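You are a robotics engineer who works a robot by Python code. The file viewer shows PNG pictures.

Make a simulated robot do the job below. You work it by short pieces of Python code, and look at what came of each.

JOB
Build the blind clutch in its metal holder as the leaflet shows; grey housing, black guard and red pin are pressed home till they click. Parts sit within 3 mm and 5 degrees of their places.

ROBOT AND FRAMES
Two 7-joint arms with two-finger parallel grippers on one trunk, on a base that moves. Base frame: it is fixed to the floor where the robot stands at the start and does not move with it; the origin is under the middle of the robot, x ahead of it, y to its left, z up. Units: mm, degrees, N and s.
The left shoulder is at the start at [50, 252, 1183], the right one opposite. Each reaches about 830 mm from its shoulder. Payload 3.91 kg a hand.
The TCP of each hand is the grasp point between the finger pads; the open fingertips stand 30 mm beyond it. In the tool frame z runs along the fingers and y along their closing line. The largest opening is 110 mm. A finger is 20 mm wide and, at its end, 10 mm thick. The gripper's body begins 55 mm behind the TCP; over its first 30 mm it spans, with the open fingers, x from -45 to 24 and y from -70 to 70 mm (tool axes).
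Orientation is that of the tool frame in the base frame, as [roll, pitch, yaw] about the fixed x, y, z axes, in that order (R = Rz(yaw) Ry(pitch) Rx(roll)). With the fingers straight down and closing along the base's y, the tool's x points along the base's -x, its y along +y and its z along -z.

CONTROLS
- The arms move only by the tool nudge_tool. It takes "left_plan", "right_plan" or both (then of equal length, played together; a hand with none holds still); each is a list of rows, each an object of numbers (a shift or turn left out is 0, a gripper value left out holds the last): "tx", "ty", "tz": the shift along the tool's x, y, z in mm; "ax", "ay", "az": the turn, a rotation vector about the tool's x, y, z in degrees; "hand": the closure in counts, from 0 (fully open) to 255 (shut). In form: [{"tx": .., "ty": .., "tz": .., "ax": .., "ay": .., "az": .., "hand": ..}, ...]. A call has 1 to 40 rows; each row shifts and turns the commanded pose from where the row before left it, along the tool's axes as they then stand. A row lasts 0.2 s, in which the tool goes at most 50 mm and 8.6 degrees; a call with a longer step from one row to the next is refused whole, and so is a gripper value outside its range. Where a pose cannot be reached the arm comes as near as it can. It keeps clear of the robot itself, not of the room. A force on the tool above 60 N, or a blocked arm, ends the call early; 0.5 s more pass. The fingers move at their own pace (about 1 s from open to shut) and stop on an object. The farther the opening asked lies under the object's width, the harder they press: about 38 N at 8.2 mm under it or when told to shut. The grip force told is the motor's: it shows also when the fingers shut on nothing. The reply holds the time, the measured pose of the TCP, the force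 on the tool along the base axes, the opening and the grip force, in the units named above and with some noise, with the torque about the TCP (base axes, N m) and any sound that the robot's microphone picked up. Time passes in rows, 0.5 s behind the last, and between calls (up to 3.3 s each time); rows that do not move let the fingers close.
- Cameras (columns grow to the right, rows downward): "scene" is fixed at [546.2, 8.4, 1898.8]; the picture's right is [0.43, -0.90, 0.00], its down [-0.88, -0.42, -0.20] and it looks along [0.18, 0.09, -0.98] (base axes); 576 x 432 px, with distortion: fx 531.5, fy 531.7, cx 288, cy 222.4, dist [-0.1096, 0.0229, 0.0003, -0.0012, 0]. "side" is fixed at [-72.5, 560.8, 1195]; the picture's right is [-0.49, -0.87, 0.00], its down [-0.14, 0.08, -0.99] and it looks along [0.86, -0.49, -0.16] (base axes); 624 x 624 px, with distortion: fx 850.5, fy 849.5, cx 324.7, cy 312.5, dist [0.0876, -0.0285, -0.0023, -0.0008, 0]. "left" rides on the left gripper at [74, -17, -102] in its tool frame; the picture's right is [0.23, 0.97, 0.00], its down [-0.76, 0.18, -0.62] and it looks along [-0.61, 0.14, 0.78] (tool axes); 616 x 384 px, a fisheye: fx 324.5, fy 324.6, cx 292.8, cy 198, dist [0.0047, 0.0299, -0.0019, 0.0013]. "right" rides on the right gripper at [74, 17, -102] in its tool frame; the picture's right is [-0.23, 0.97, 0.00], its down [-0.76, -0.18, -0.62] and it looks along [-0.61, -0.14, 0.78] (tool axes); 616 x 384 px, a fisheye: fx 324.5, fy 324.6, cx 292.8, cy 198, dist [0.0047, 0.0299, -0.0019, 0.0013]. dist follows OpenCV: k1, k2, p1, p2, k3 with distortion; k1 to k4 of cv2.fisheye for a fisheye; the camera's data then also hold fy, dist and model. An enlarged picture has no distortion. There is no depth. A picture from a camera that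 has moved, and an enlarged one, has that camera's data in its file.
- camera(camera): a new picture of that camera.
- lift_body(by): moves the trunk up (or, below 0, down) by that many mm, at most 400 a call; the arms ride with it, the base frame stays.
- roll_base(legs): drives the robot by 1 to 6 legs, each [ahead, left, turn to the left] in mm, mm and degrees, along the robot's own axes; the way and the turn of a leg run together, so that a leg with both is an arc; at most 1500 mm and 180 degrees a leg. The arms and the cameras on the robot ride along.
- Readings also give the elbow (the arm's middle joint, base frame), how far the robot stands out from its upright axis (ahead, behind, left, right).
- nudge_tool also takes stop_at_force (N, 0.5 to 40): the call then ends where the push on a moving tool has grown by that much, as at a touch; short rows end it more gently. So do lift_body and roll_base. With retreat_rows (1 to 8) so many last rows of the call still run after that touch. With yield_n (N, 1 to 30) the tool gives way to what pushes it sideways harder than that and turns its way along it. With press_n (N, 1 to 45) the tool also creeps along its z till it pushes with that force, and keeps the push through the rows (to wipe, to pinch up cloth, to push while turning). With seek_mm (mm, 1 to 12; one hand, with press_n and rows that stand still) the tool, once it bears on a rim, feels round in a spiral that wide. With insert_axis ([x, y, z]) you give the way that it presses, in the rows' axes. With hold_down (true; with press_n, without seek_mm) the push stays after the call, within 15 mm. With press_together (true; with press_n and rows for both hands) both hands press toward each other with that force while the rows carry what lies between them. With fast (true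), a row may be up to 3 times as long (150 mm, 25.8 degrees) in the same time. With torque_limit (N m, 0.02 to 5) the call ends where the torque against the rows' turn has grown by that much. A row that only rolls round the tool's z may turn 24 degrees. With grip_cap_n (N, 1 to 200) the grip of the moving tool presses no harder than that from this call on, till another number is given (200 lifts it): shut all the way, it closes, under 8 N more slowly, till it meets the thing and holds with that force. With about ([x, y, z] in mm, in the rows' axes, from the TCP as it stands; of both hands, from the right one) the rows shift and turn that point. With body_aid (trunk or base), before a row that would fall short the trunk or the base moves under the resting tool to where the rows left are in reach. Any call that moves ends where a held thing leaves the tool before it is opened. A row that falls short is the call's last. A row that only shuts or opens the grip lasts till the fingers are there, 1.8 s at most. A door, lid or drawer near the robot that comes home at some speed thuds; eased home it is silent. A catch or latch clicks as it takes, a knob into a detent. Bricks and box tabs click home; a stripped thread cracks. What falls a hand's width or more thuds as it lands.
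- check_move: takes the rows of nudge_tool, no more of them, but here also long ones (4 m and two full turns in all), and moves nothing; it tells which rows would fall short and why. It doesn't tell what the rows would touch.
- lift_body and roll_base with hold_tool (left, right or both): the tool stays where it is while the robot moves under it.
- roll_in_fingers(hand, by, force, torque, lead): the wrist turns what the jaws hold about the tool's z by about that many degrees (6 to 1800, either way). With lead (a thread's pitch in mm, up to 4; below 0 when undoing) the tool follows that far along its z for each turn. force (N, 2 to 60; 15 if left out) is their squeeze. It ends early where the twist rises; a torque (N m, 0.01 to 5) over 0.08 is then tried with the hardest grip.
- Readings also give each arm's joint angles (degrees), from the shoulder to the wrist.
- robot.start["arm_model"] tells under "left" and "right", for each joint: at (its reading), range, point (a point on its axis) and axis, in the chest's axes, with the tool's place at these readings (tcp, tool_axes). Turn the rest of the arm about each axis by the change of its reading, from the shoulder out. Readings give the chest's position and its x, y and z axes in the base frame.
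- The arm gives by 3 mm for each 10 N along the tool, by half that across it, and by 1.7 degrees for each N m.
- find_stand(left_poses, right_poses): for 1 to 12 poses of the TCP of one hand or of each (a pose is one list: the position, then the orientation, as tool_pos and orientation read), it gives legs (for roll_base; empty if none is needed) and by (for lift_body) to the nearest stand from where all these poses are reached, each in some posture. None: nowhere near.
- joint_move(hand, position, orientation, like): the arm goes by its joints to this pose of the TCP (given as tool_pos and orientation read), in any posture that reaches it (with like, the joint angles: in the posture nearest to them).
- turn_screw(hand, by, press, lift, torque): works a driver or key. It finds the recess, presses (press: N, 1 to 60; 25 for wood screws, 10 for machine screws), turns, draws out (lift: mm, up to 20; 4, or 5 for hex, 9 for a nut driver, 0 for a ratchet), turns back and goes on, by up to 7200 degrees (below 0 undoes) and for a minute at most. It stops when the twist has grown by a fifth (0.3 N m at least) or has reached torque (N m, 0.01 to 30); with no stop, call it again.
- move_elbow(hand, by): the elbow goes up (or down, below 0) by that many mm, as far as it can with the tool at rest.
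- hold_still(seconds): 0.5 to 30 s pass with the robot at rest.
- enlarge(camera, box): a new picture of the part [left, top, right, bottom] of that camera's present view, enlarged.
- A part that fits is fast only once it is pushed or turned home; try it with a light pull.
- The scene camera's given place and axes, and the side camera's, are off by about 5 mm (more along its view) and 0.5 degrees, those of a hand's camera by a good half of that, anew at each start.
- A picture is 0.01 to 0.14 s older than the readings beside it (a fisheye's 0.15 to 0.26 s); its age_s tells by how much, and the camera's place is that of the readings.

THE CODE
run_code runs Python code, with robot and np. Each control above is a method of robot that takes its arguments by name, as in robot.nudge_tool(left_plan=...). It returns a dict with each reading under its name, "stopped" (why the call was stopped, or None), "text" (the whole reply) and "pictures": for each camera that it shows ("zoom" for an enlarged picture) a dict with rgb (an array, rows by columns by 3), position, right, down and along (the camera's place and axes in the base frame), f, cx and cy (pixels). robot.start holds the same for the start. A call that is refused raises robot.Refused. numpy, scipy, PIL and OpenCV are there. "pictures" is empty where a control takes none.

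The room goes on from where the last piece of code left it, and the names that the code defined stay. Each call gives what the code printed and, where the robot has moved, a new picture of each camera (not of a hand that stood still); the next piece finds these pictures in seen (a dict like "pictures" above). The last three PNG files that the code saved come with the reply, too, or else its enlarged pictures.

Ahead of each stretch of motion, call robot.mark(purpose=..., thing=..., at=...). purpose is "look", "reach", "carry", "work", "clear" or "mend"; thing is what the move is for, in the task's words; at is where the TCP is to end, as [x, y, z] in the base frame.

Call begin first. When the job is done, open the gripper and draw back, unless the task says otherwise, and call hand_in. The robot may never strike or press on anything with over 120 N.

Request:
begin()

```text
The code runs in /workdir/runs/start0.
clock: 0.0
left_tool_pos: [458.5, 299.3, 1217.8]
left_orientation: [-179.9, 0.0, -179.9]
left_ft_force: [0.1, -0.7, -0.4]
left_wrist_torque: [0.01, 0.03, 0.02]
left_gripper_width: 109.8
left_grasp_force: 0.0
left_joint angles: [-18.3, 131.3, 60.4, 97.4, 121.8, -96.5, 42.2]
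left_elbow: [214.6, 485.7, 1358.9]
right_tool_pos: [411.0, -134.7, 1139.0]
right_orientation: [-179.9, -0.1, 179.9]
right_ft_force: [-0.2, -0.2, -0.1]
right_wrist_torque: [0.01, -0.01, 0.0]
right_gripper_width: 109.9
right_grasp_force: 0.0
right_joint angles: [110.8, 31.7, -62.4, 112.6, -79.7, 115.2, -97.0]
right_elbow: [349.9, -405.8, 1195.2]
trunk travel left (down, up): [-442.0, 72.0]
robot x, y, heading: [-0.5, -1.2, 0.1]
stands out: [510.0, 280.0, 563.0, 478.0]
chest position: [32.3, -0.4, 1192.1]
chest axes: [[0.9286, 0.0, -0.371], [0.0, 1.0, 0.0], [0.371, 0.0, 0.9286]]
at 0 s; pictures: scene, right, left, side
```

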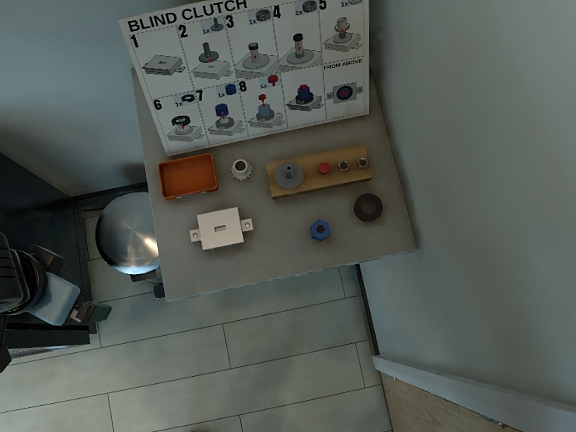

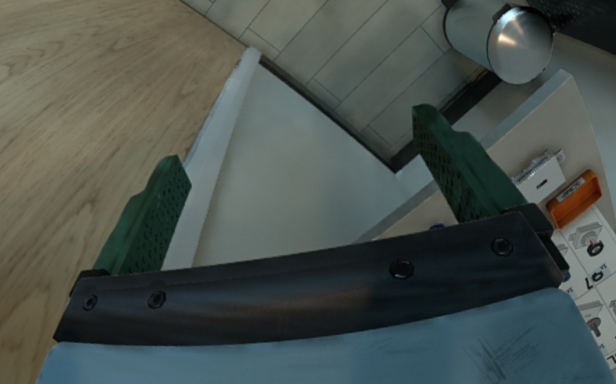

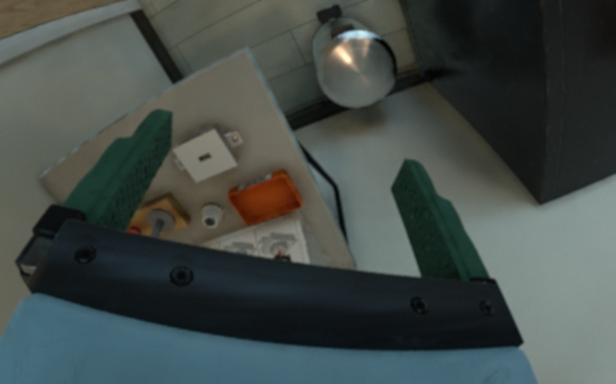

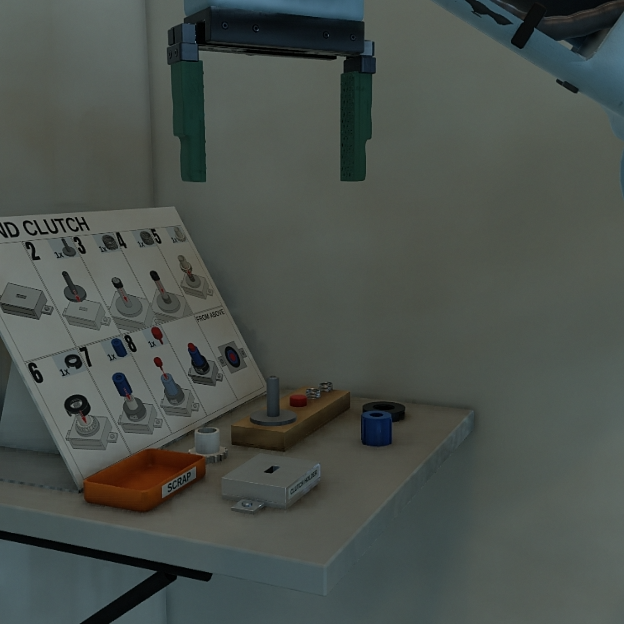

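```python
from PIL import Image
import cv2
def zoom(cam, box, name):
    r = robot.enlarge(camera=cam, box=box)
    p = r['pictures']['zoom']
    Image.fromarray(p['rgb']).save(name)
    return p
p=zoom('scene',[115,0,255,105],'a.png')
print({k:v for k,v in p.items() if k!='rgb'}, p['rgb'].shape)
p=zoom('scene',[235,0,375,105],'b.png')
p=zoom('scene',[150,60,290,165],'c.png')
print(robot.start.keys())
print(robot.start['arm_model'])
```

```text
{'position': array([ 546.2,    8.4, 1898.8]), 'right': array([ 0.4314, -0.9022,  0.    ]), 'down': array([-0.8835, -0.4224, -0.2022]), 'along': array([ 0.1824,  0.0872, -0.9793]), 'f': 2079.4, 'cx': 701.3, 'cy': 897.1, 'age_s': 0.088} (435, 576, 3)
dict_keys(['stopped', 'text', 'clock', 'left_tool_pos', 'left_orientation', 'left_ft_force', 'left_wrist_torque', 'left_gripper_width', 'left_grasp_force', 'left_joint angles', 'left_elbow', 'right_tool_pos', 'right_orientation', 'right_ft_force', 'right_wrist_torque', 'right_gripper_width', 'right_grasp_force', 'right_joint angles', 'right_elbow', 'trunk travel left (down, up)', 'robot x, y, heading', 'stands out', 'chest position', 'chest axes', 'pictures', 'arm_model'])
{'left': {'at': [-18.33, 131.34, 60.42, 97.44, 121.85, -96.54, 42.24], 'range': [[-66.0, 170.0], [-23.0, 147.0], [-147.0, 147.0], [2.0, 144.0], [-164.0, 164.0], [-115.0, 115.0], [-172.0, 172.0]], 'point': [[20.0, 182.0, 0.0], [20.0, 252.0, 0.0], [40.7, 327.0, 62.6], [109.3, 484.6, 222.6], [181.2, 439.2, 280.4], [315.2, 299.9, 359.7], [335.6, 299.9, 308.6]], 'axis': [[0.0, -1.0, 0.0], [0.9493, 0.0, -0.3145], [-0.2077, -0.7508, -0.627], [0.709, 0.326, -0.6253], [-0.6414, 0.6668, -0.3796], [-0.6232, -0.7413, -0.2493], [-0.3716, 0.0002, 0.9284]], 'slides': [False, False, False, False, False, False, False], 'tcp': [385.8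, 299.9, 183.3], 'tool_axes': [[-0.9284, -0.0015, -0.3716], [-0.0013, 1.0, -0.0007], [0.3716, -0.0002, -0.9284]]}, 'right': {'at': [110.77, 31.73, -62.44, 112.63, -79.74, 115.16, -97.02], 'range': [[-66.0, 170.0], [-23.0, 147.0], [-147.0, 147.0], [2.0, 144.0], [-164.0, 164.0], [-115.0, 115.0], [-172.0, 172.0]], 'point': [[20.0, -182.0, 0.0], [20.0, -252.0, 0.0], [99.4, -304.5, 30.1], [292.8, -404.4, 118.3], [312.6, -322.0, 176.4], [301.0, -134.3, 267.5], [321.4, -134.3, 216.4]], 'axis': [[0.0, -1.0, 0.0], [0.3546, 0.0, -0.935], [0.7953, -0.5259, 0.3016], [-0.5419, -0.3936, 0.7426], [-0.0551, 0.8983, 0.4359], [-0.9217, 0.1221, -0.3682], [0.3709, 0.0001, -0.9287]], 'slides': [False, False, False, False, False, False, False], 'tcp': [371.5, -134.3, 91.0], 'tool_axes': [[-0.9287, -0.0001, -0.3709], [-0.0001, 1.0, 0.0], [0.3709, 0.0001, -0.9287]]}}
at 0 s; pictures: a.png, b.png, c.png
```

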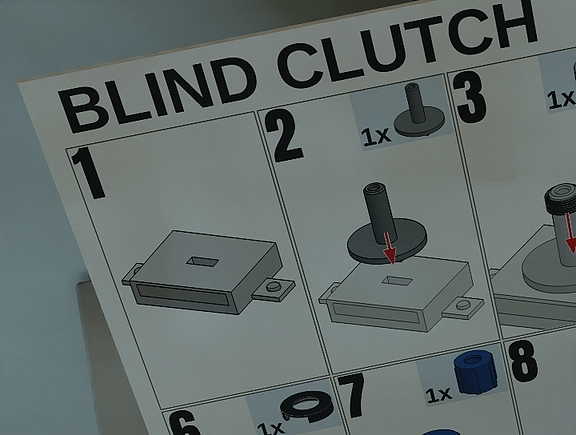

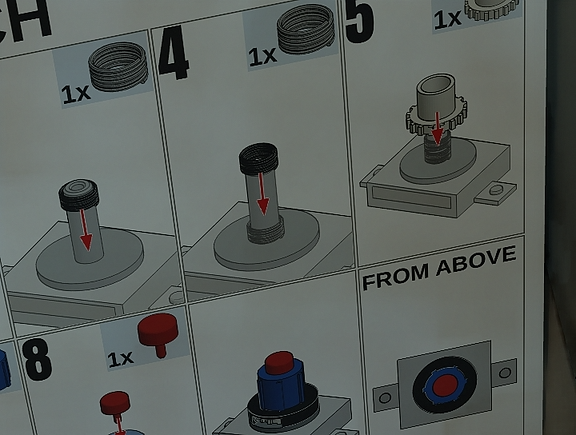

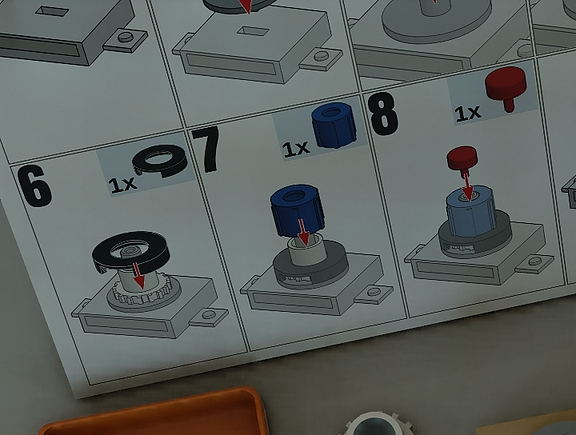

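```python
def zoom(cam, box, name, gain=1.0, up=1.0):
    r = robot.enlarge(camera=cam, box=box)
    p = r['pictures']['zoom']
    im = p['rgb']
    if gain!=1: im=(255*np.clip(im/255.*gain,0,1)**0.8).astype(np.uint8)
    if up!=1: im=cv2.resize(im,None,fx=up,fy=up,interpolation=cv2.INTER_CUBIC)
    Image.fromarray(im).save(name)
    return p
p=zoom('scene',[280,65,370,130],'a.png',1.7,1.6)
p=zoom('scene',[160,85,250,150],'b.png',1.7,1.6)
p=zoom('scene',[300,0,380,60],'c.png',1.7,1.6)
```

```text
at 0 s; pictures: a.png, b.png, c.png
```

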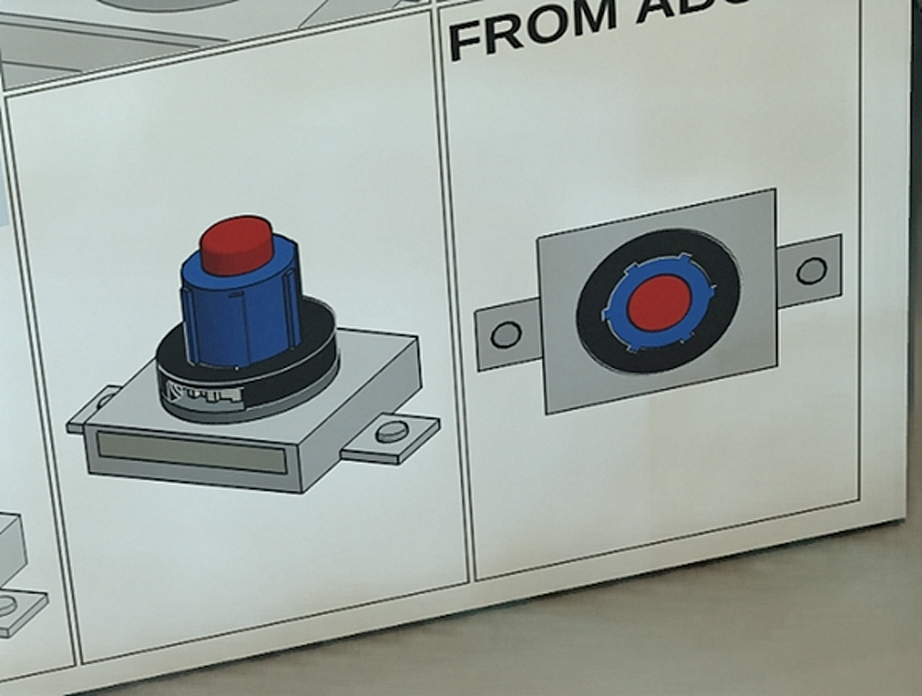

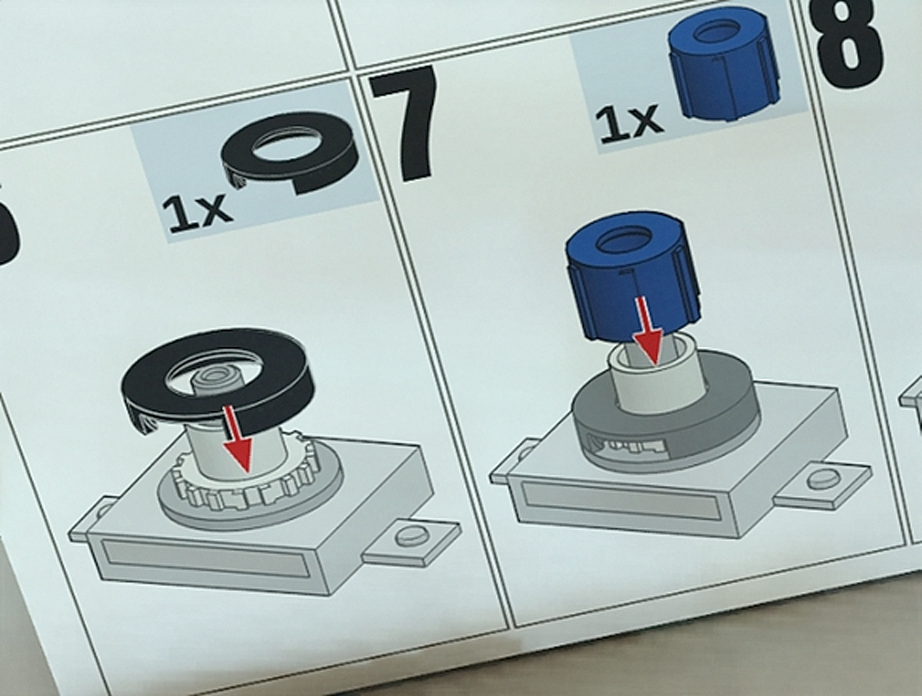

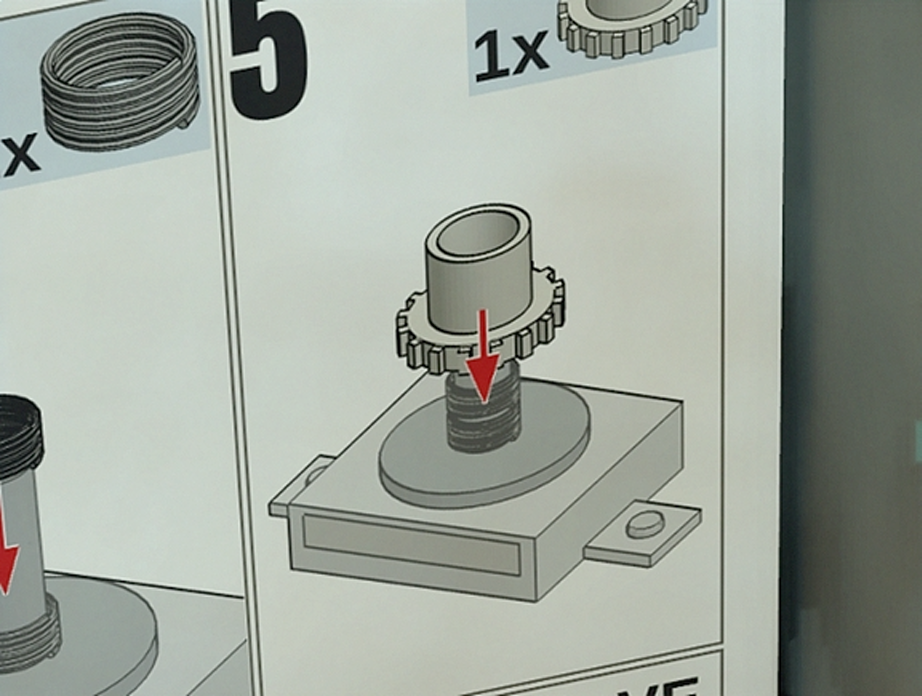

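```python
p=zoom('scene',[180,195,270,262],'a.png',1.3,1.6)
p=zoom('scene',[222,140,312,207],'b.png',1.5,1.6)
p=zoom('scene',[300,145,396,247],'c.png',1.7,1.6)
```

```text
at 0 s; pictures: a.png, b.png, c.png
```

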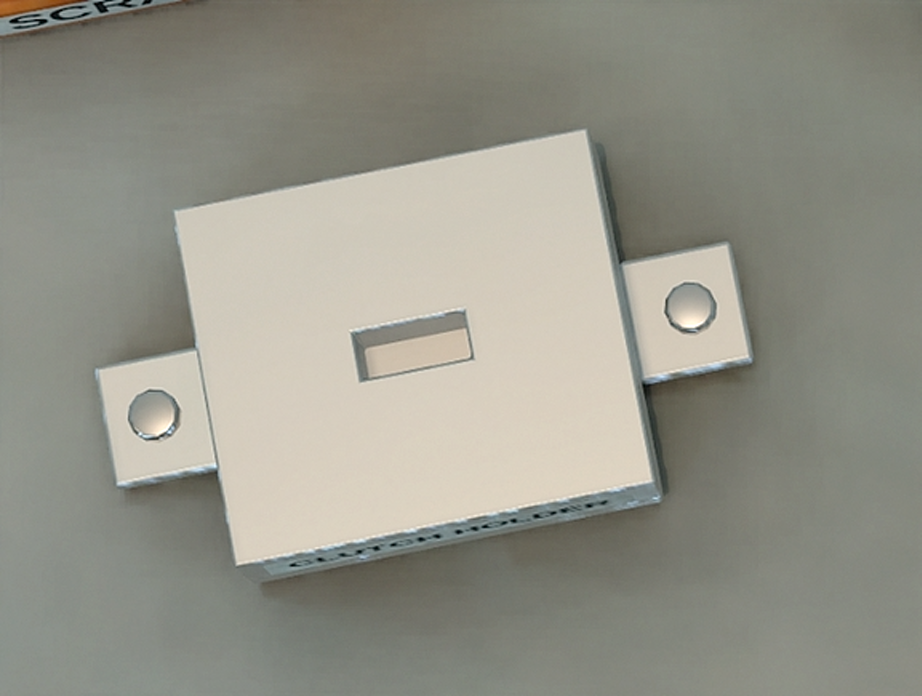

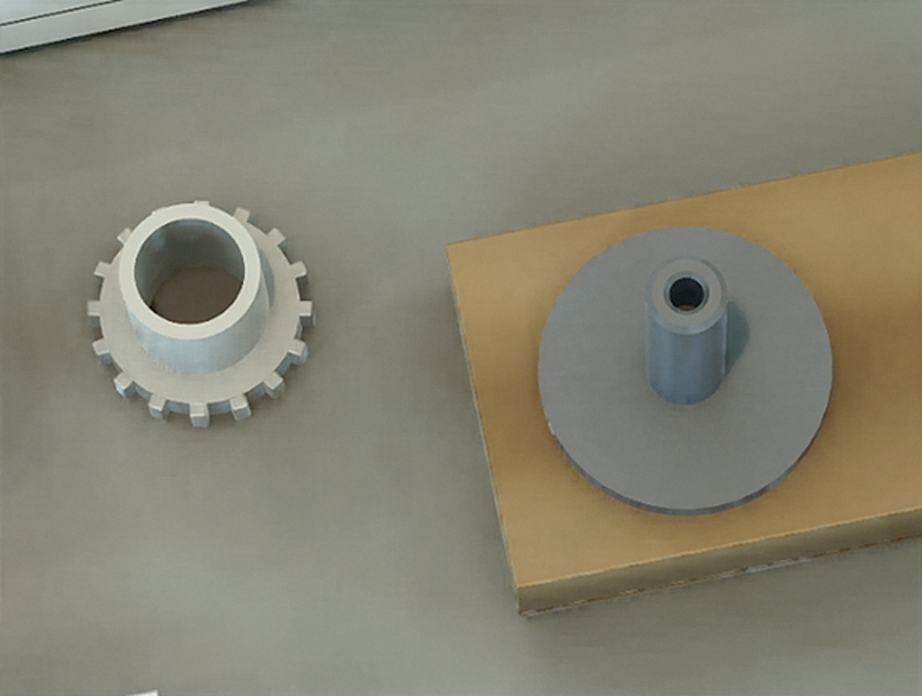

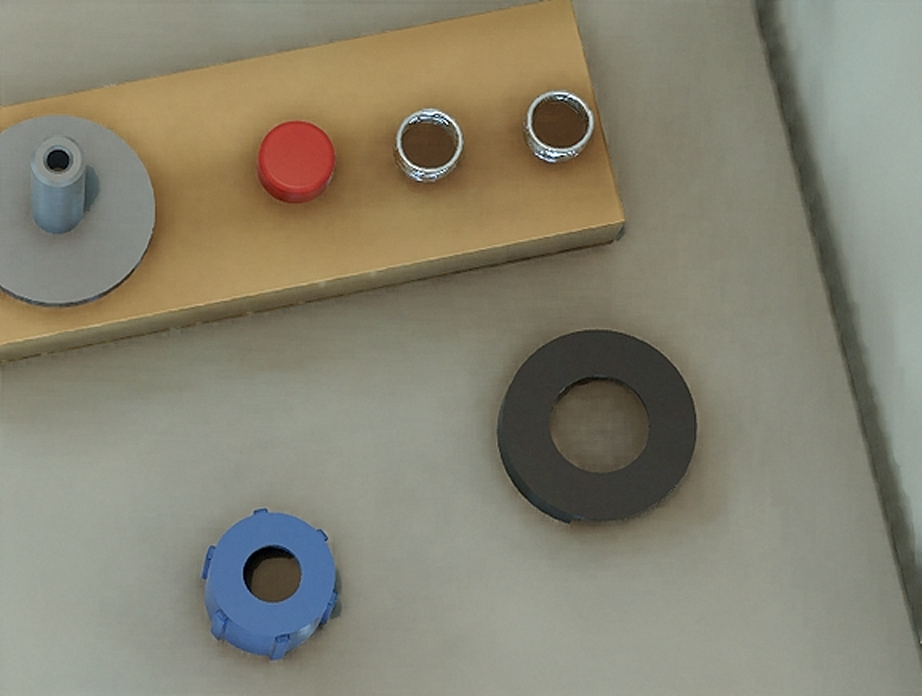

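```python
p=zoom('side',[180,410,330,525],'a.png',2,1.6)
p=zoom('side',[235,360,345,460],'b.png',2,1.6)
p=zoom('side',[320,370,420,460],'c.png',2.3,1.6)
```

```text
at 0 s; pictures: a.png, b.png, c.png
```

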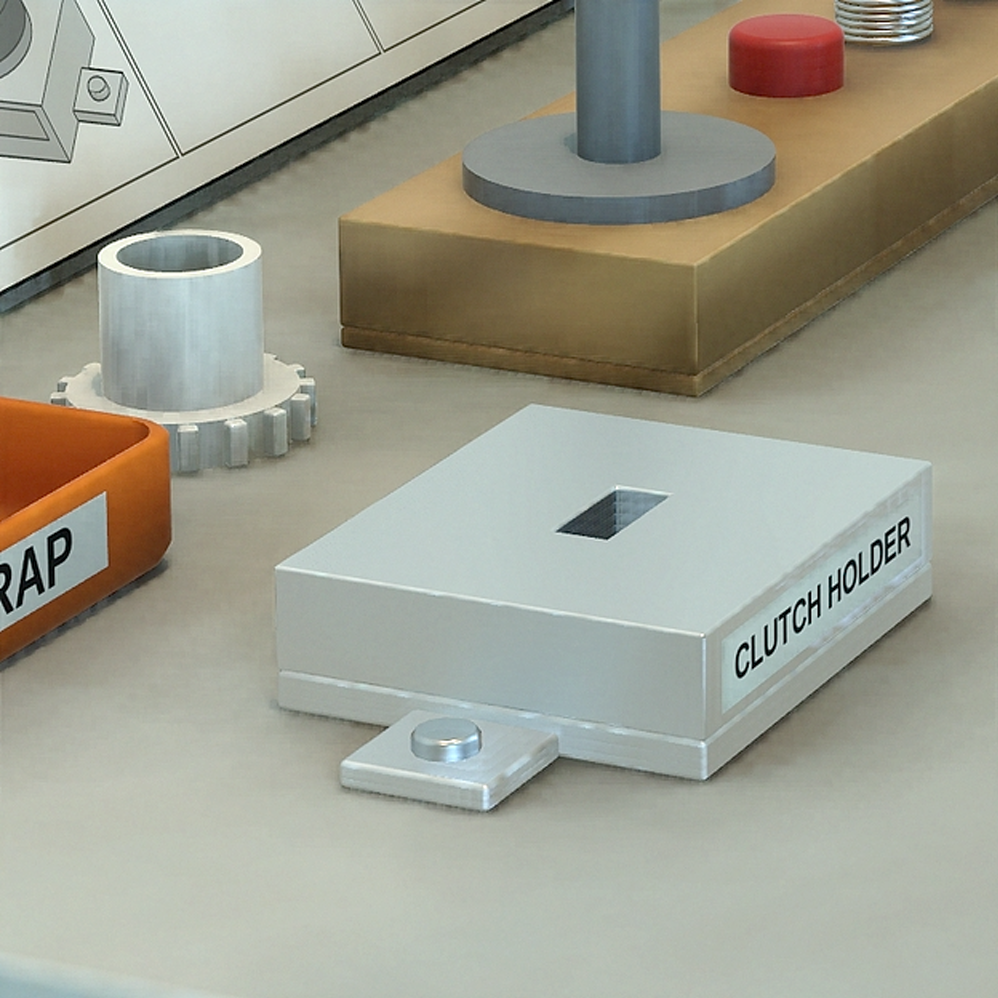

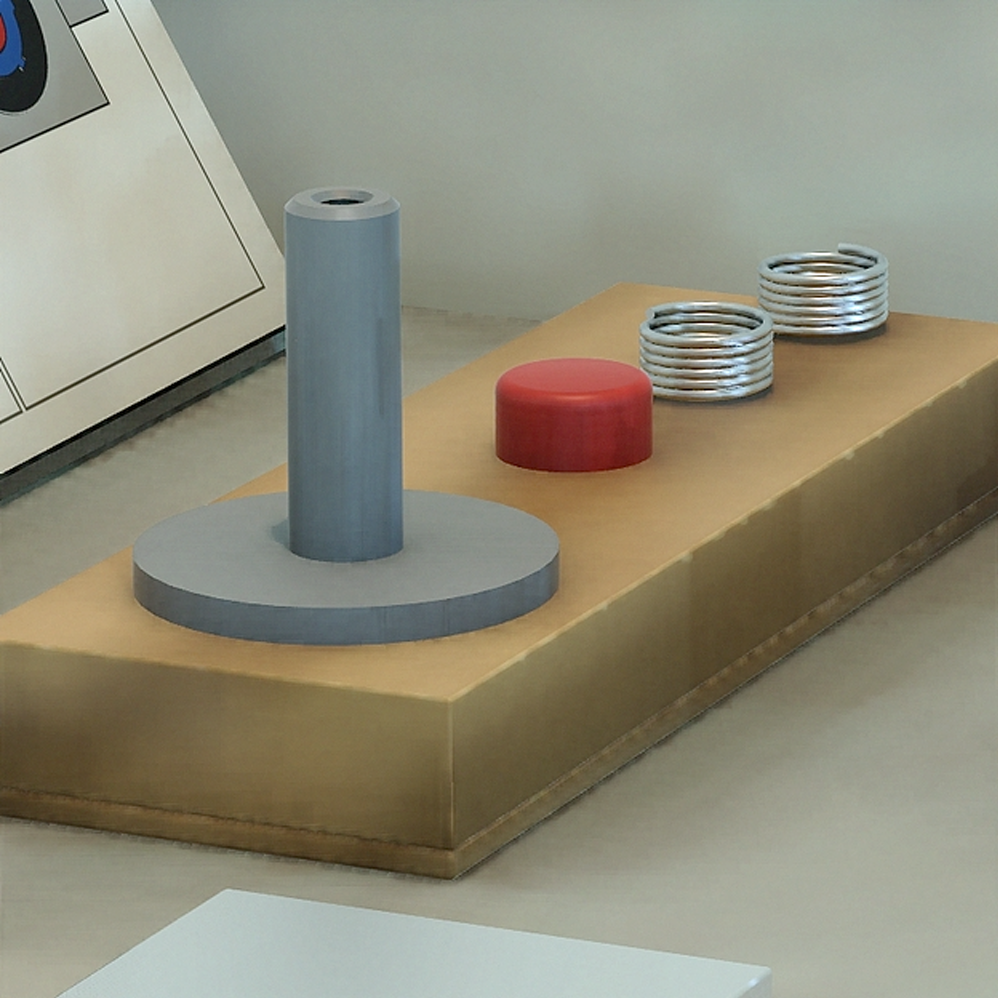

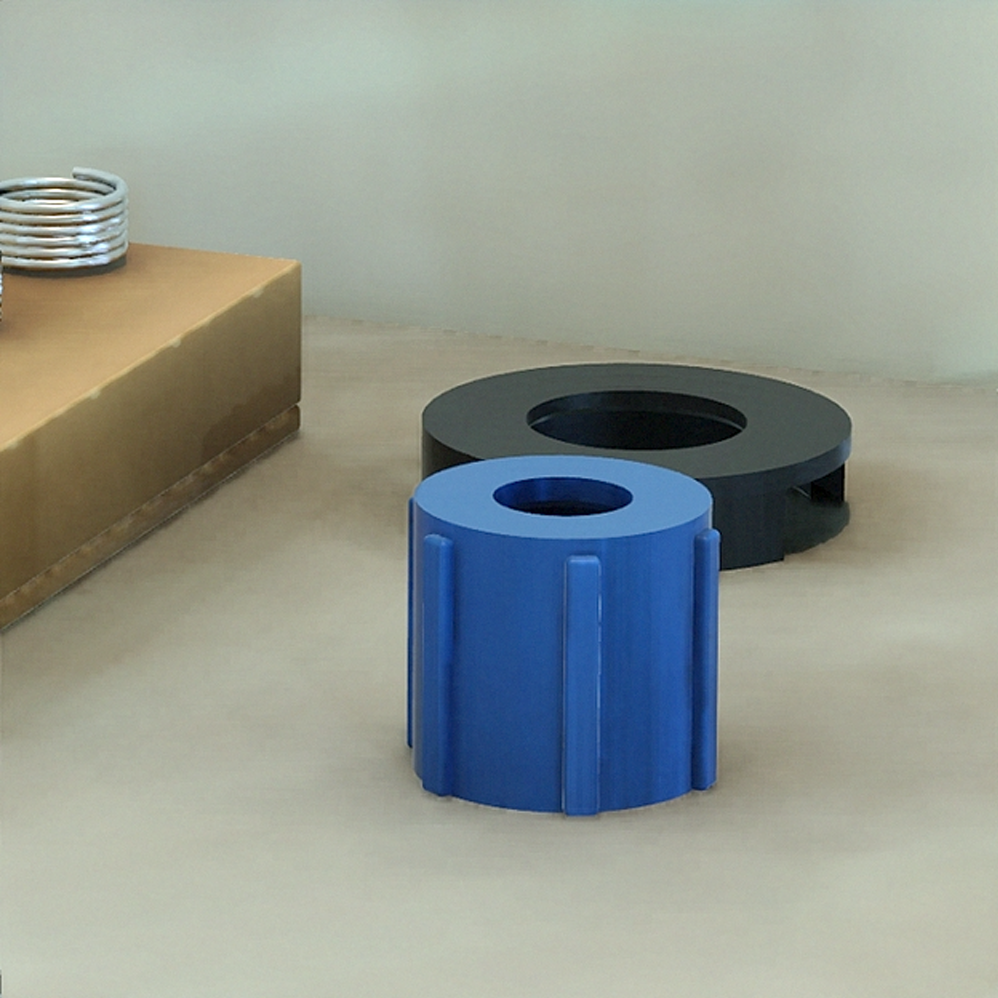

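```python
p=zoom('scene',[175,10,255,85],'a.png',1.7,1.6)
p=zoom('scene',[235,0,325,80],'b.png',1.7,1.6)
p=zoom('side',[0,200,270,490],'c.png',1.9,1.6)
for k,v in robot.start['pictures'].items():
    print(k,{a:b for a,b in v.items() if a!='rgb'})
```

```text
scene {'position': array([ 546.2,    8.4, 1898.8]), 'right': array([ 0.4314, -0.9022,  0.    ]), 'down': array([-0.8835, -0.4224, -0.2022]), 'along': array([ 0.1824,  0.0872, -0.9793]), 'f': 531.5, 'cx': 288.0, 'cy': 222.4, 'fy': 531.7, 'dist': array([-0.1096,  0.0229,  0.0003, -0.0012,  0.    ]), 'model': 'radial', 'age_s': 0.088}
right {'position': array([ 338.1, -117.2, 1239.8]), 'right': array([0.2256, 0.9743, 0.0012]), 'down': array([ 0.7622, -0.1772,  0.6226]), 'along': array([ 0.6067, -0.1395, -0.7826]), 'f': 324.5, 'cx': 292.8, 'cy': 198.0, 'fy': 324.6, 'dist': array([ 0.0047,  0.0299, -0.0019,  0.0013]), 'model': 'fisheye', 'age_s': 0.217}
left {'position': array([ 383.6,  282.6, 1320.6]), 'right': array([-0.2287,  0.9735, -0.0016]), 'down': array([0.76  , 0.1796, 0.6246]), 'along': array([ 0.6083,  0.1416, -0.781 ]), 'f': 324.5, 'cx': 292.8, 'cy': 198.0, 'fy': 324.6, 'dist': array([ 0.0047,  0.0299, -0.0019,  0.0013]), 'model': 'fisheye', 'age_s': 0.165}
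side {'position': array([ -72.5,  560.8, 1195. ]), 'right': array([-0.492 , -0.8706,  0.    ]), 'down': array([-0.1383,  0.0782, -0.9873]), 'along': array([ 0.8596, -0.4857, -0.1589]), 'f': 850.5, 'cx': 324.7, 'cy': 312.5, 'fy': 849.5, 'dist': array([ 0.0876, -0.0285, -0.0023, -0.0008,  0.    ]), 'model': 'radial', 'age_s': 0.077}
at 0 s; pictures: a.png, b.png, c.png
```

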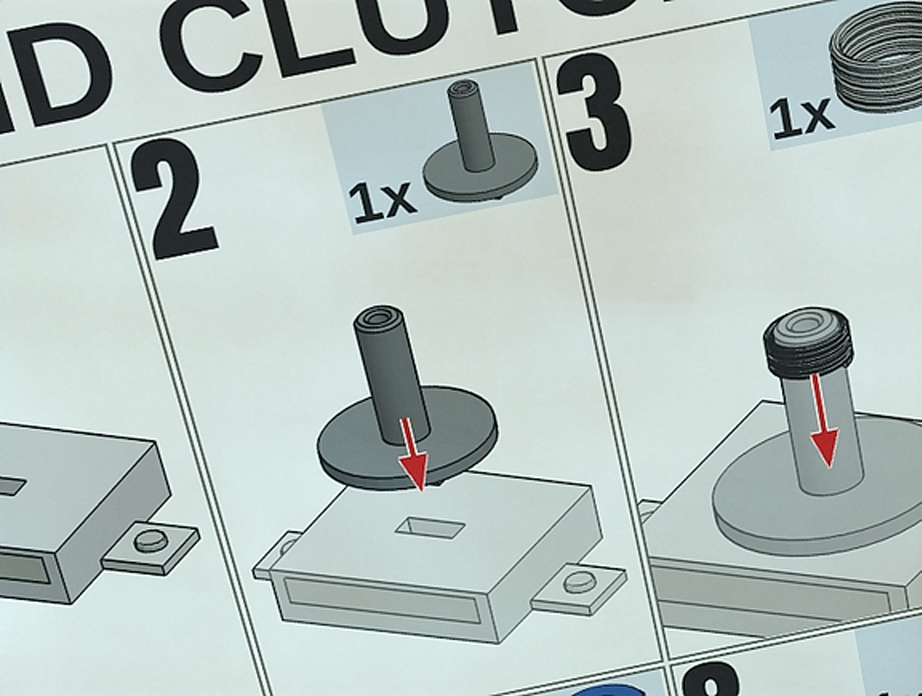

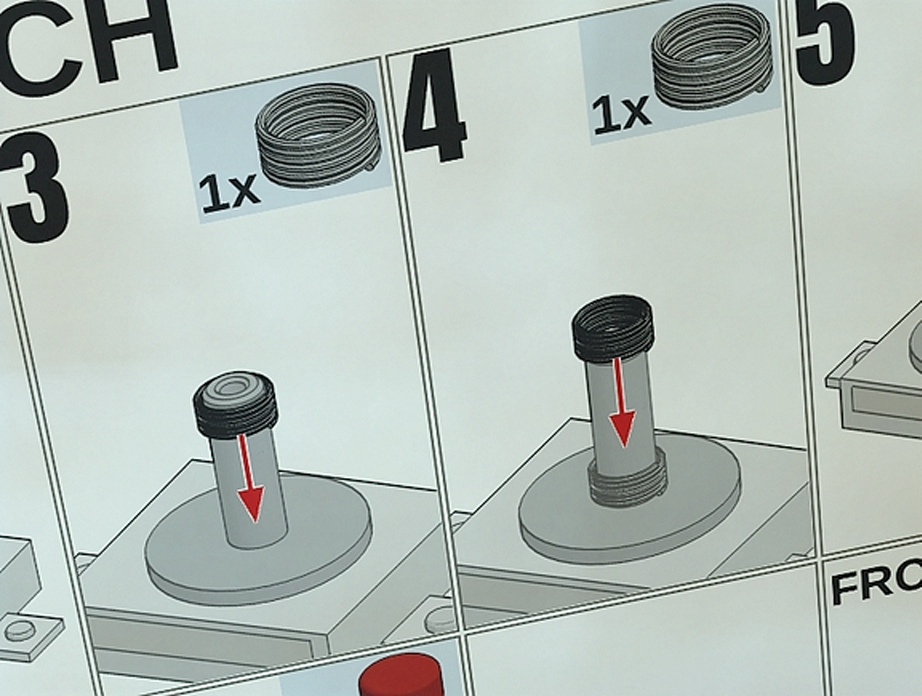

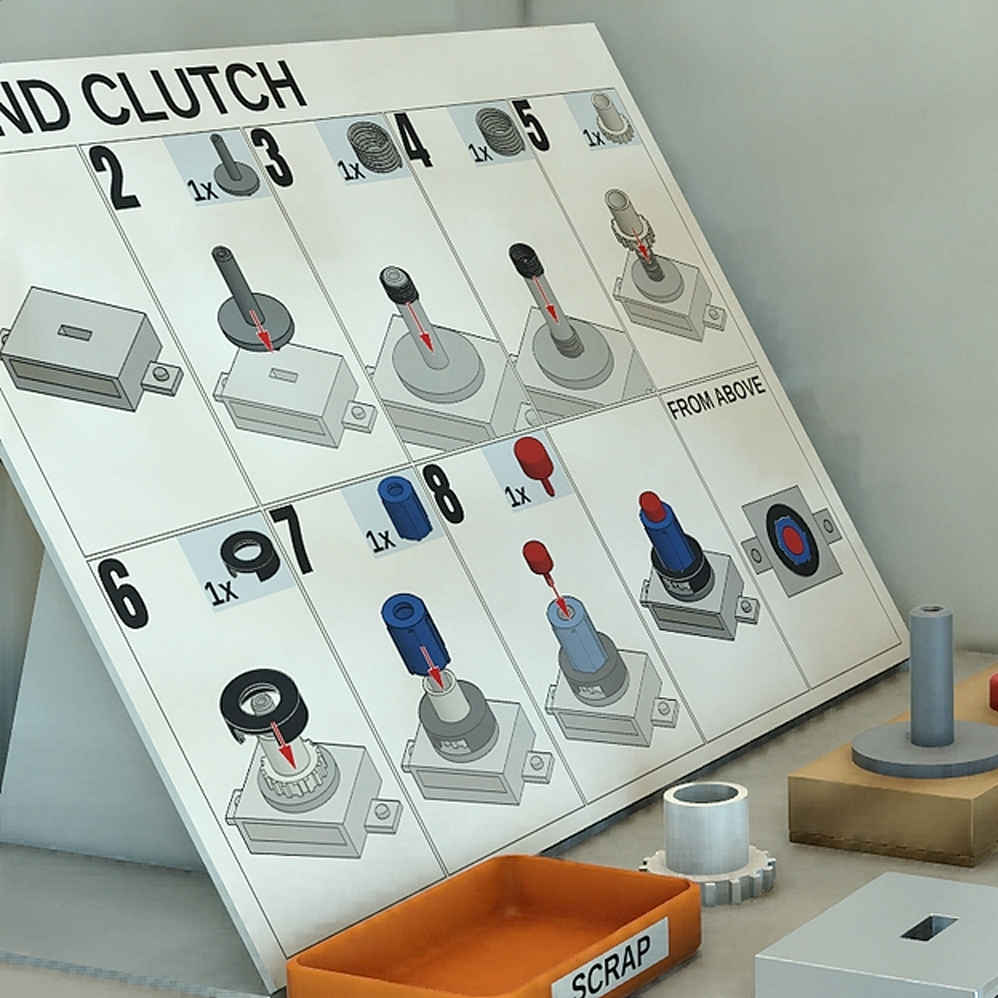

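```python
from scipy.spatial.transform import Rotation as Rot
from scipy.optimize import least_squares
np.set_printoptions(precision=2,suppress=True,linewidth=150)
Z={}
def zoom(cam, box, name, gain=1.0, up=1.6, key=None):
    r = robot.enlarge(camera=cam, box=[int(round(b)) for b in box])
    p = dict(r['pictures']['zoom']); p['cam']=cam; p['up']=up
    p['reply']={k:v for k,v in r.items() if k!='pictures'}
    im = p['rgb']
    if gain!=1: im=(255*np.clip(im/255.*gain,0,1)**0.8).astype(np.uint8)
    if up!=1: im=cv2.resize(im,None,fx=up,fy=up,interpolation=cv2.INTER_CUBIC)
    p['im']=im
    if name: Image.fromarray(im).save(name)
    if key: Z[key]=p
    return p
def ray0(p,uv):
    u=(uv[0]+.5)/p['up']-.5; v=(uv[1]+.5)/p['up']-.5
    d=p['right']*(u-p['cx'])/p['f']+p['down']*(v-p['cy'])/p['f']+p['along']
    return np.array(p['position'],float), d/np.linalg.norm(d)
def tri(rays):
    A=np.zeros((3,3));b=np.zeros(3)
    for o,d in rays:
        M=np.eye(3)-np.outer(d,d);A+=M;b+=M@o
    x=np.linalg.solve(A,b)
    return x,[np.linalg.norm(np.cross(x-o,d)) for o,d in rays]
zoom('scene',[180,195,270,262],None,1.3,key='s1');zoom('scene',[222,140,312,207],None,1.5,key='s2');zoom('scene',[300,145,396,247],None,1.7,key='s3')
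zoom('side',[180,410,330,525],None,2,key='d1');zoom('side',[235,360,345,460],None,2,key='d2');zoom('side',[320,370,420,460],None,2.3,key='d3')
print(Z['s1']['reply'])
obs={'hFL':[('s1',(236,565)),('d1',(704,635))],'hFR':[('s1',(654,483)),('d1',(932,463))],'hBL':[('s1',(174,211)),('d1',(276,567))],'hBR':[('s1',(586,129)),('d1',(531,404))],
'slFL':[('s1',(360,382)),('d1',(609,540))],'slFR':[('s1',(475,359)),('d1',(672,494))],'slBL':[('s1',(350,331)),('d1',(554,532))],'slBR':[('s1',(466,309)),('d1',(616,486))],
'post':[('s2',(686,292)),('d2',(342,197))],'spr':[('s2',(189,270)),('d1',(180,253))],
'bFL':[('s2',(516,587)),('d1',(696,266)),('d2',(452,702))],'bBL':[('s2',(446,245)),('d1',(340,218))],'bFR':[('s3',(624,220)),('d3',(301,262))],
'red':[('s3',(296,158)),('d2',(574,378))],'sp1':[('s3',(429,140)),('d2',(706,320))],'sp2':[('s3',(560,122)),('d2',(823,266))],
'blue':[('s3',(272,574)),('d3',(563,496))],'guard':[('s3',(600,424)),('d3',(637,420))]}
for k,v in obs.items():
    x,e=tri([ray0(Z[a],b) for a,b in v]);print(k,x,np.array(e))
zoom('side',[160,110,240,190],'a.png',2.5,key='f1');zoom('side',[315,110,395,190],'b.png',2.5,key='f2');zoom('left',[130,110,270,240],'c.png',1.5,key='l0')
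```

```text
{'stopped': None, 'text': '6.36 times; it has an f, cx and cy of its own', '6.36 times; it has an f, cx and cy of its own': ''}
hFL [613.03 217.7  905.08] [2. 2.]
hFR [660.15 154.59 905.42] [2.04 2.04]
hBL [667.97 259.43 905.11] [1.65 1.65]
hBR [715.27 196.4  905.71] [1.85 1.85]
slFL [653.71 212.7  905.43] [1.91 1.91]
slFR [666.96 195.48 905.42] [1.73 1.73]
slBL [661.36 218.47 905.39] [2.31 2.31]
slBR [674.7  201.23 905.35] [1.84 1.84]
post [813.32 132.95 960.44] [1.81 1.81]
spr [789.61 225.84 915.18] [1.8 1.8]
bFL [761.63 143.12 907.65] [2.8  1.33 1.47]
bBL [816.96 185.34 908.11] [1.84 1.84]
bFR [880.86 -14.26 908.99] [2.56 2.56]
red [854.32  77.68 919.56] [1.93 1.93]
sp1 [875.37  45.61 919.17] [2.26 2.26]
sp2 [896.49  14.28 918.68] [2.2 2.2]
blue [742.47  33.17 917.59] [2.3 2.3]
guard [826.33 -32.57 897.64] [2.48 2.48]
at 0 s; pictures: a.png, b.png, c.png
```

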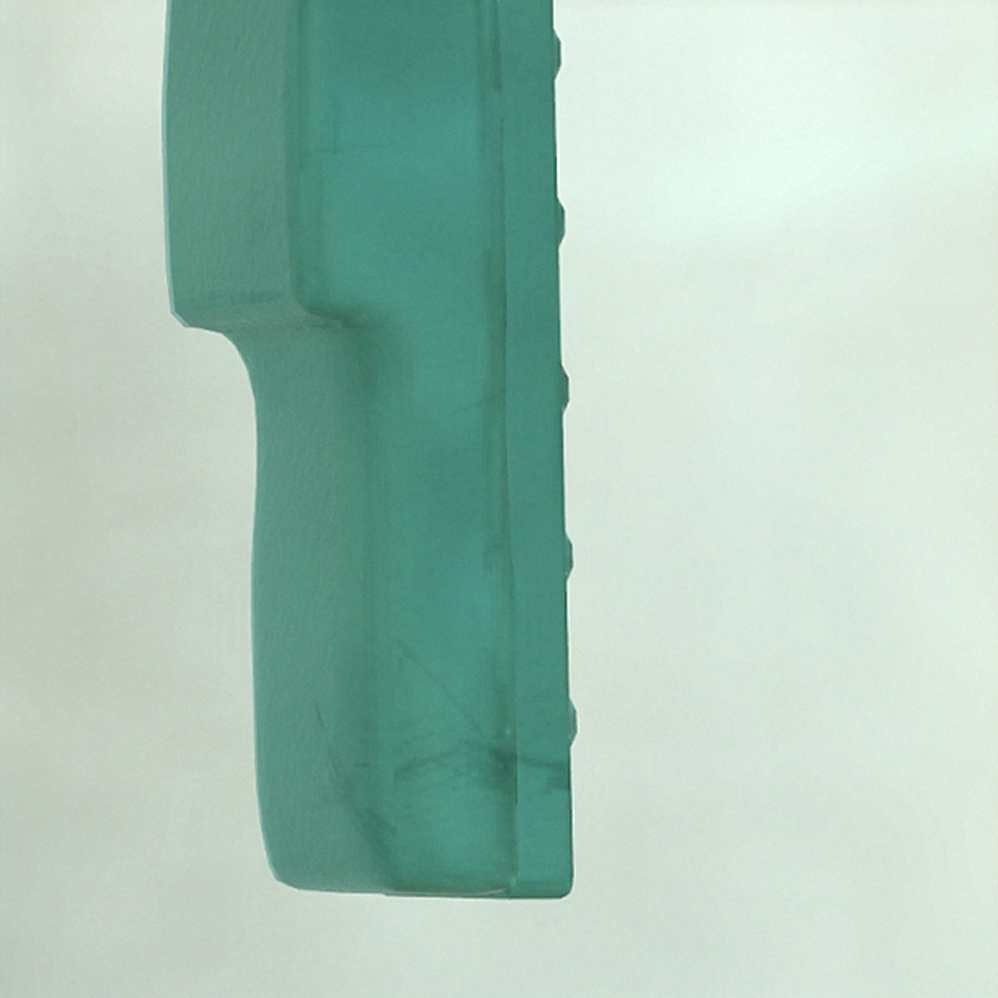

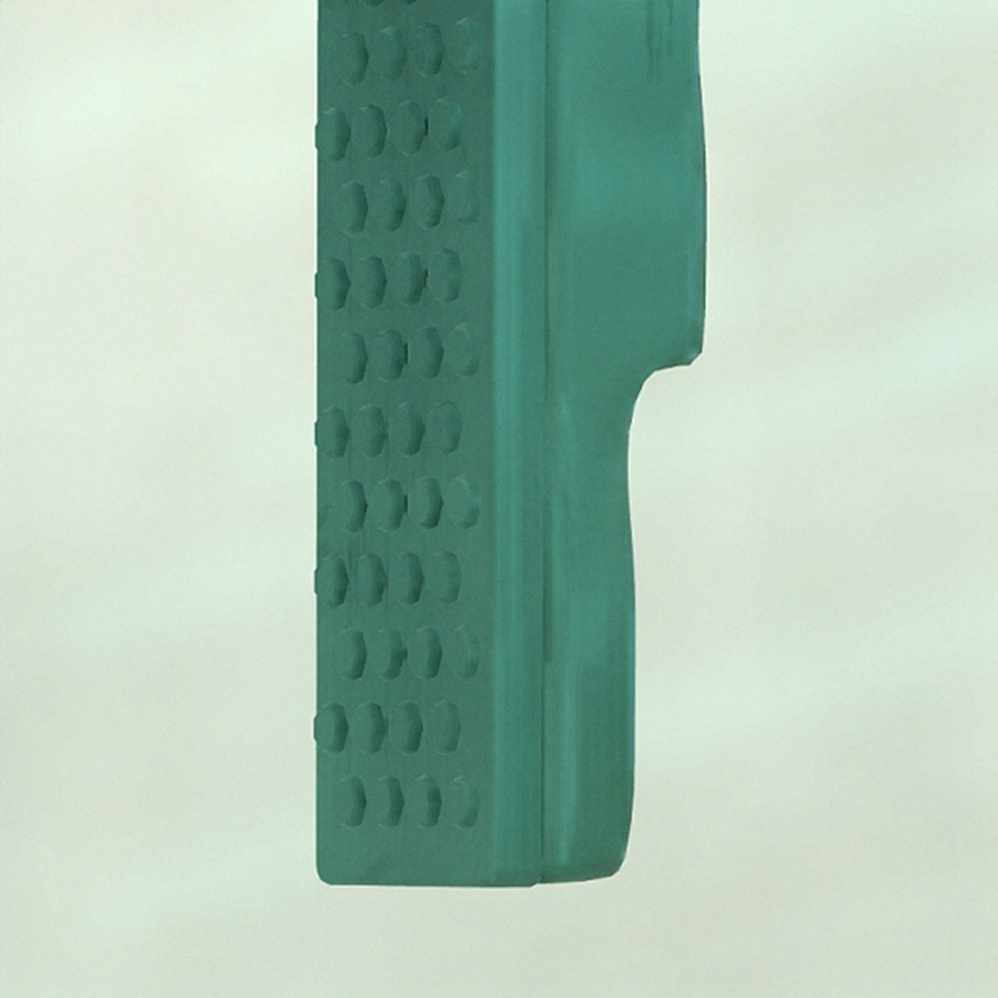

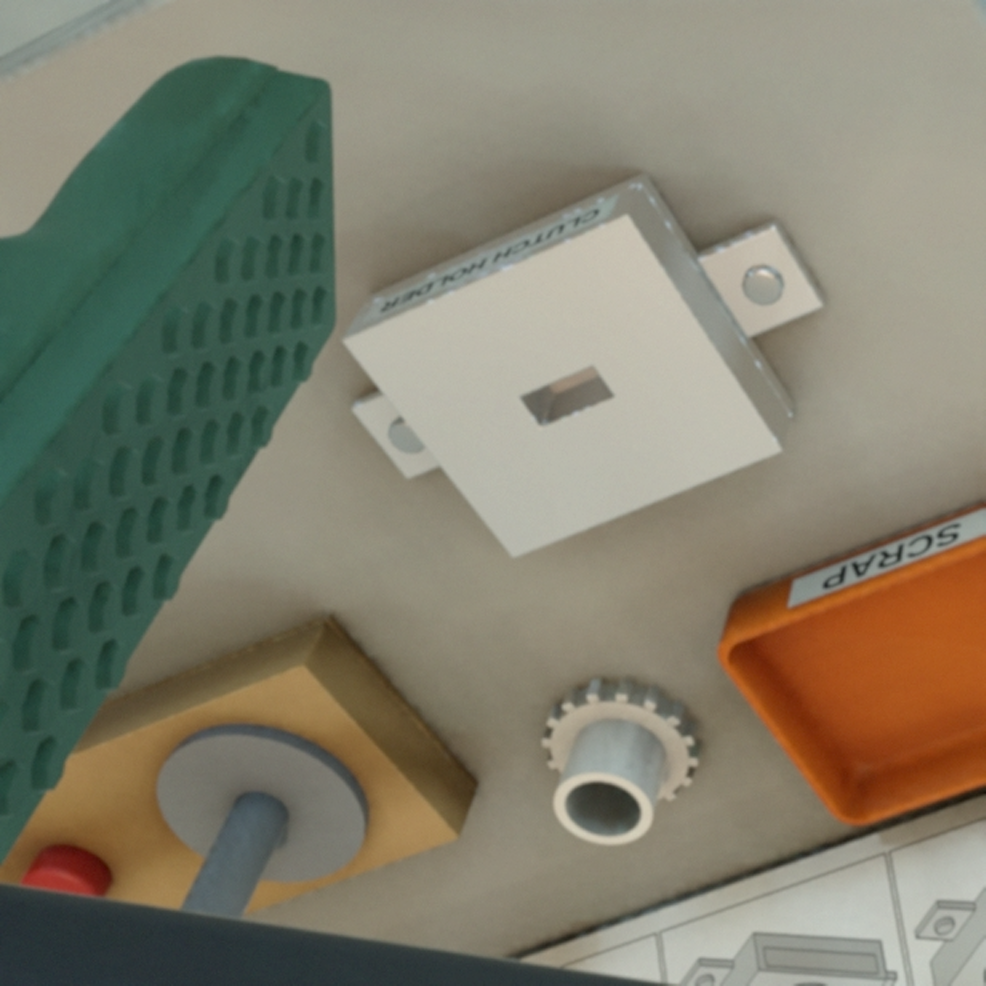

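```python
def rayraw(p,uv):
    K=np.array([[p['f'],0,p['cx']],[0,p['fy'],p['cy']],[0,0,1.]])
    pt=np.array([[uv]],float)
    if p['model']=='fisheye': x=cv2.fisheye.undistortPoints(pt,K,np.array(p['dist'],float))[0,0]
    else: x=cv2.undistortPoints(pt,K,np.array(p['dist'],float))[0,0]
    d=p['right']*x[0]+p['down']*x[1]+p['along']
    return np.array(p['position'],float), d/np.linalg.norm(d)
def onz(r,z):
    o,d=r;return o+d*(z-o[2])/d[2]
S=robot.start['pictures']
print('table FL',tri([rayraw(S['scene'],(166,301)),rayraw(S['side'],(326,566))]))
print('table FR',tri([rayraw(S['scene'],(416,249)),rayraw(S['side'],(474,409))]))
print('leaf BL',tri([rayraw(S['scene'],(168,156)),rayraw(S['side'],(79,490))]))
print('leaf BR',tri([rayraw(S['scene'],(369,114)),rayraw(S['side'],(266,388))]))
for uv in [(358,265),(378,356),(576,420),(374,370),(520,430),(78,196),(88,340),(0,362)]:
    print(uv,onz(rayraw(S['scene'],uv),0),onz(rayraw(S['scene'],uv),80))
Image.fromarray(cv2.resize((255*np.clip(S['scene']['rgb']/255*1.8,0,1)**.8).astype(np.uint8),None,fx=2,fy=2,interpolation=cv2.INTER_CUBIC)).save('a.png')
Image.fromarray(cv2.resize((255*np.clip(S['right']['rgb']/255*1.8,0,1)**.8).astype(np.uint8),None,fx=2,fy=2,interpolation=cv2.INTER_CUBIC)).save('b.png')
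zoom('right',[495,135,595,225],'c.png',1.5,key='r0')
```

```text
table FL (array([495.71, 241.04, 882.04]), [np.float64(2.253815375155628), np.float64(2.2538153751554693)])
table FR (array([ 791.41, -151.14,  887.39]), [np.float64(4.174440749282648), np.float64(4.174440749282766)])
leaf BL (array([753.31, 374.09, 886.51]), [np.float64(0.8024455710012325), np.float64(0.8024455710012256)])
leaf BR (array([1008.19,   46.78,  892.39]), [np.float64(0.49534330085465916), np.float64(0.49534330085425987)])
(358, 265) [ 867.41 -117.34    0.  ] [ 853.87 -112.05   80.  ]
(378, 356) [ 605.1 -313.1    0. ] [ 602.62 -299.55   80.  ]
(576, 420) [  695.88 -1053.57     0.  ] [  689.57 -1008.82    80.  ]
(374, 370) [ 555.32 -320.05    0.  ] [ 554.94 -306.21   80.  ]
(520, 430) [ 581.62 -875.73    0.  ] [ 580.13 -838.48   80.  ]
(78, 196) [651.69 930.82   0.  ] [647.24 891.96  80.  ]
(88, 340) [208.29 634.65   0.  ] [222.53 608.27  80.  ]
(0, 362) [ -6.9  888.81   0.  ] [ 16.4  851.72  80.  ]
at 0 s; pictures: a.png, b.png, c.png
```

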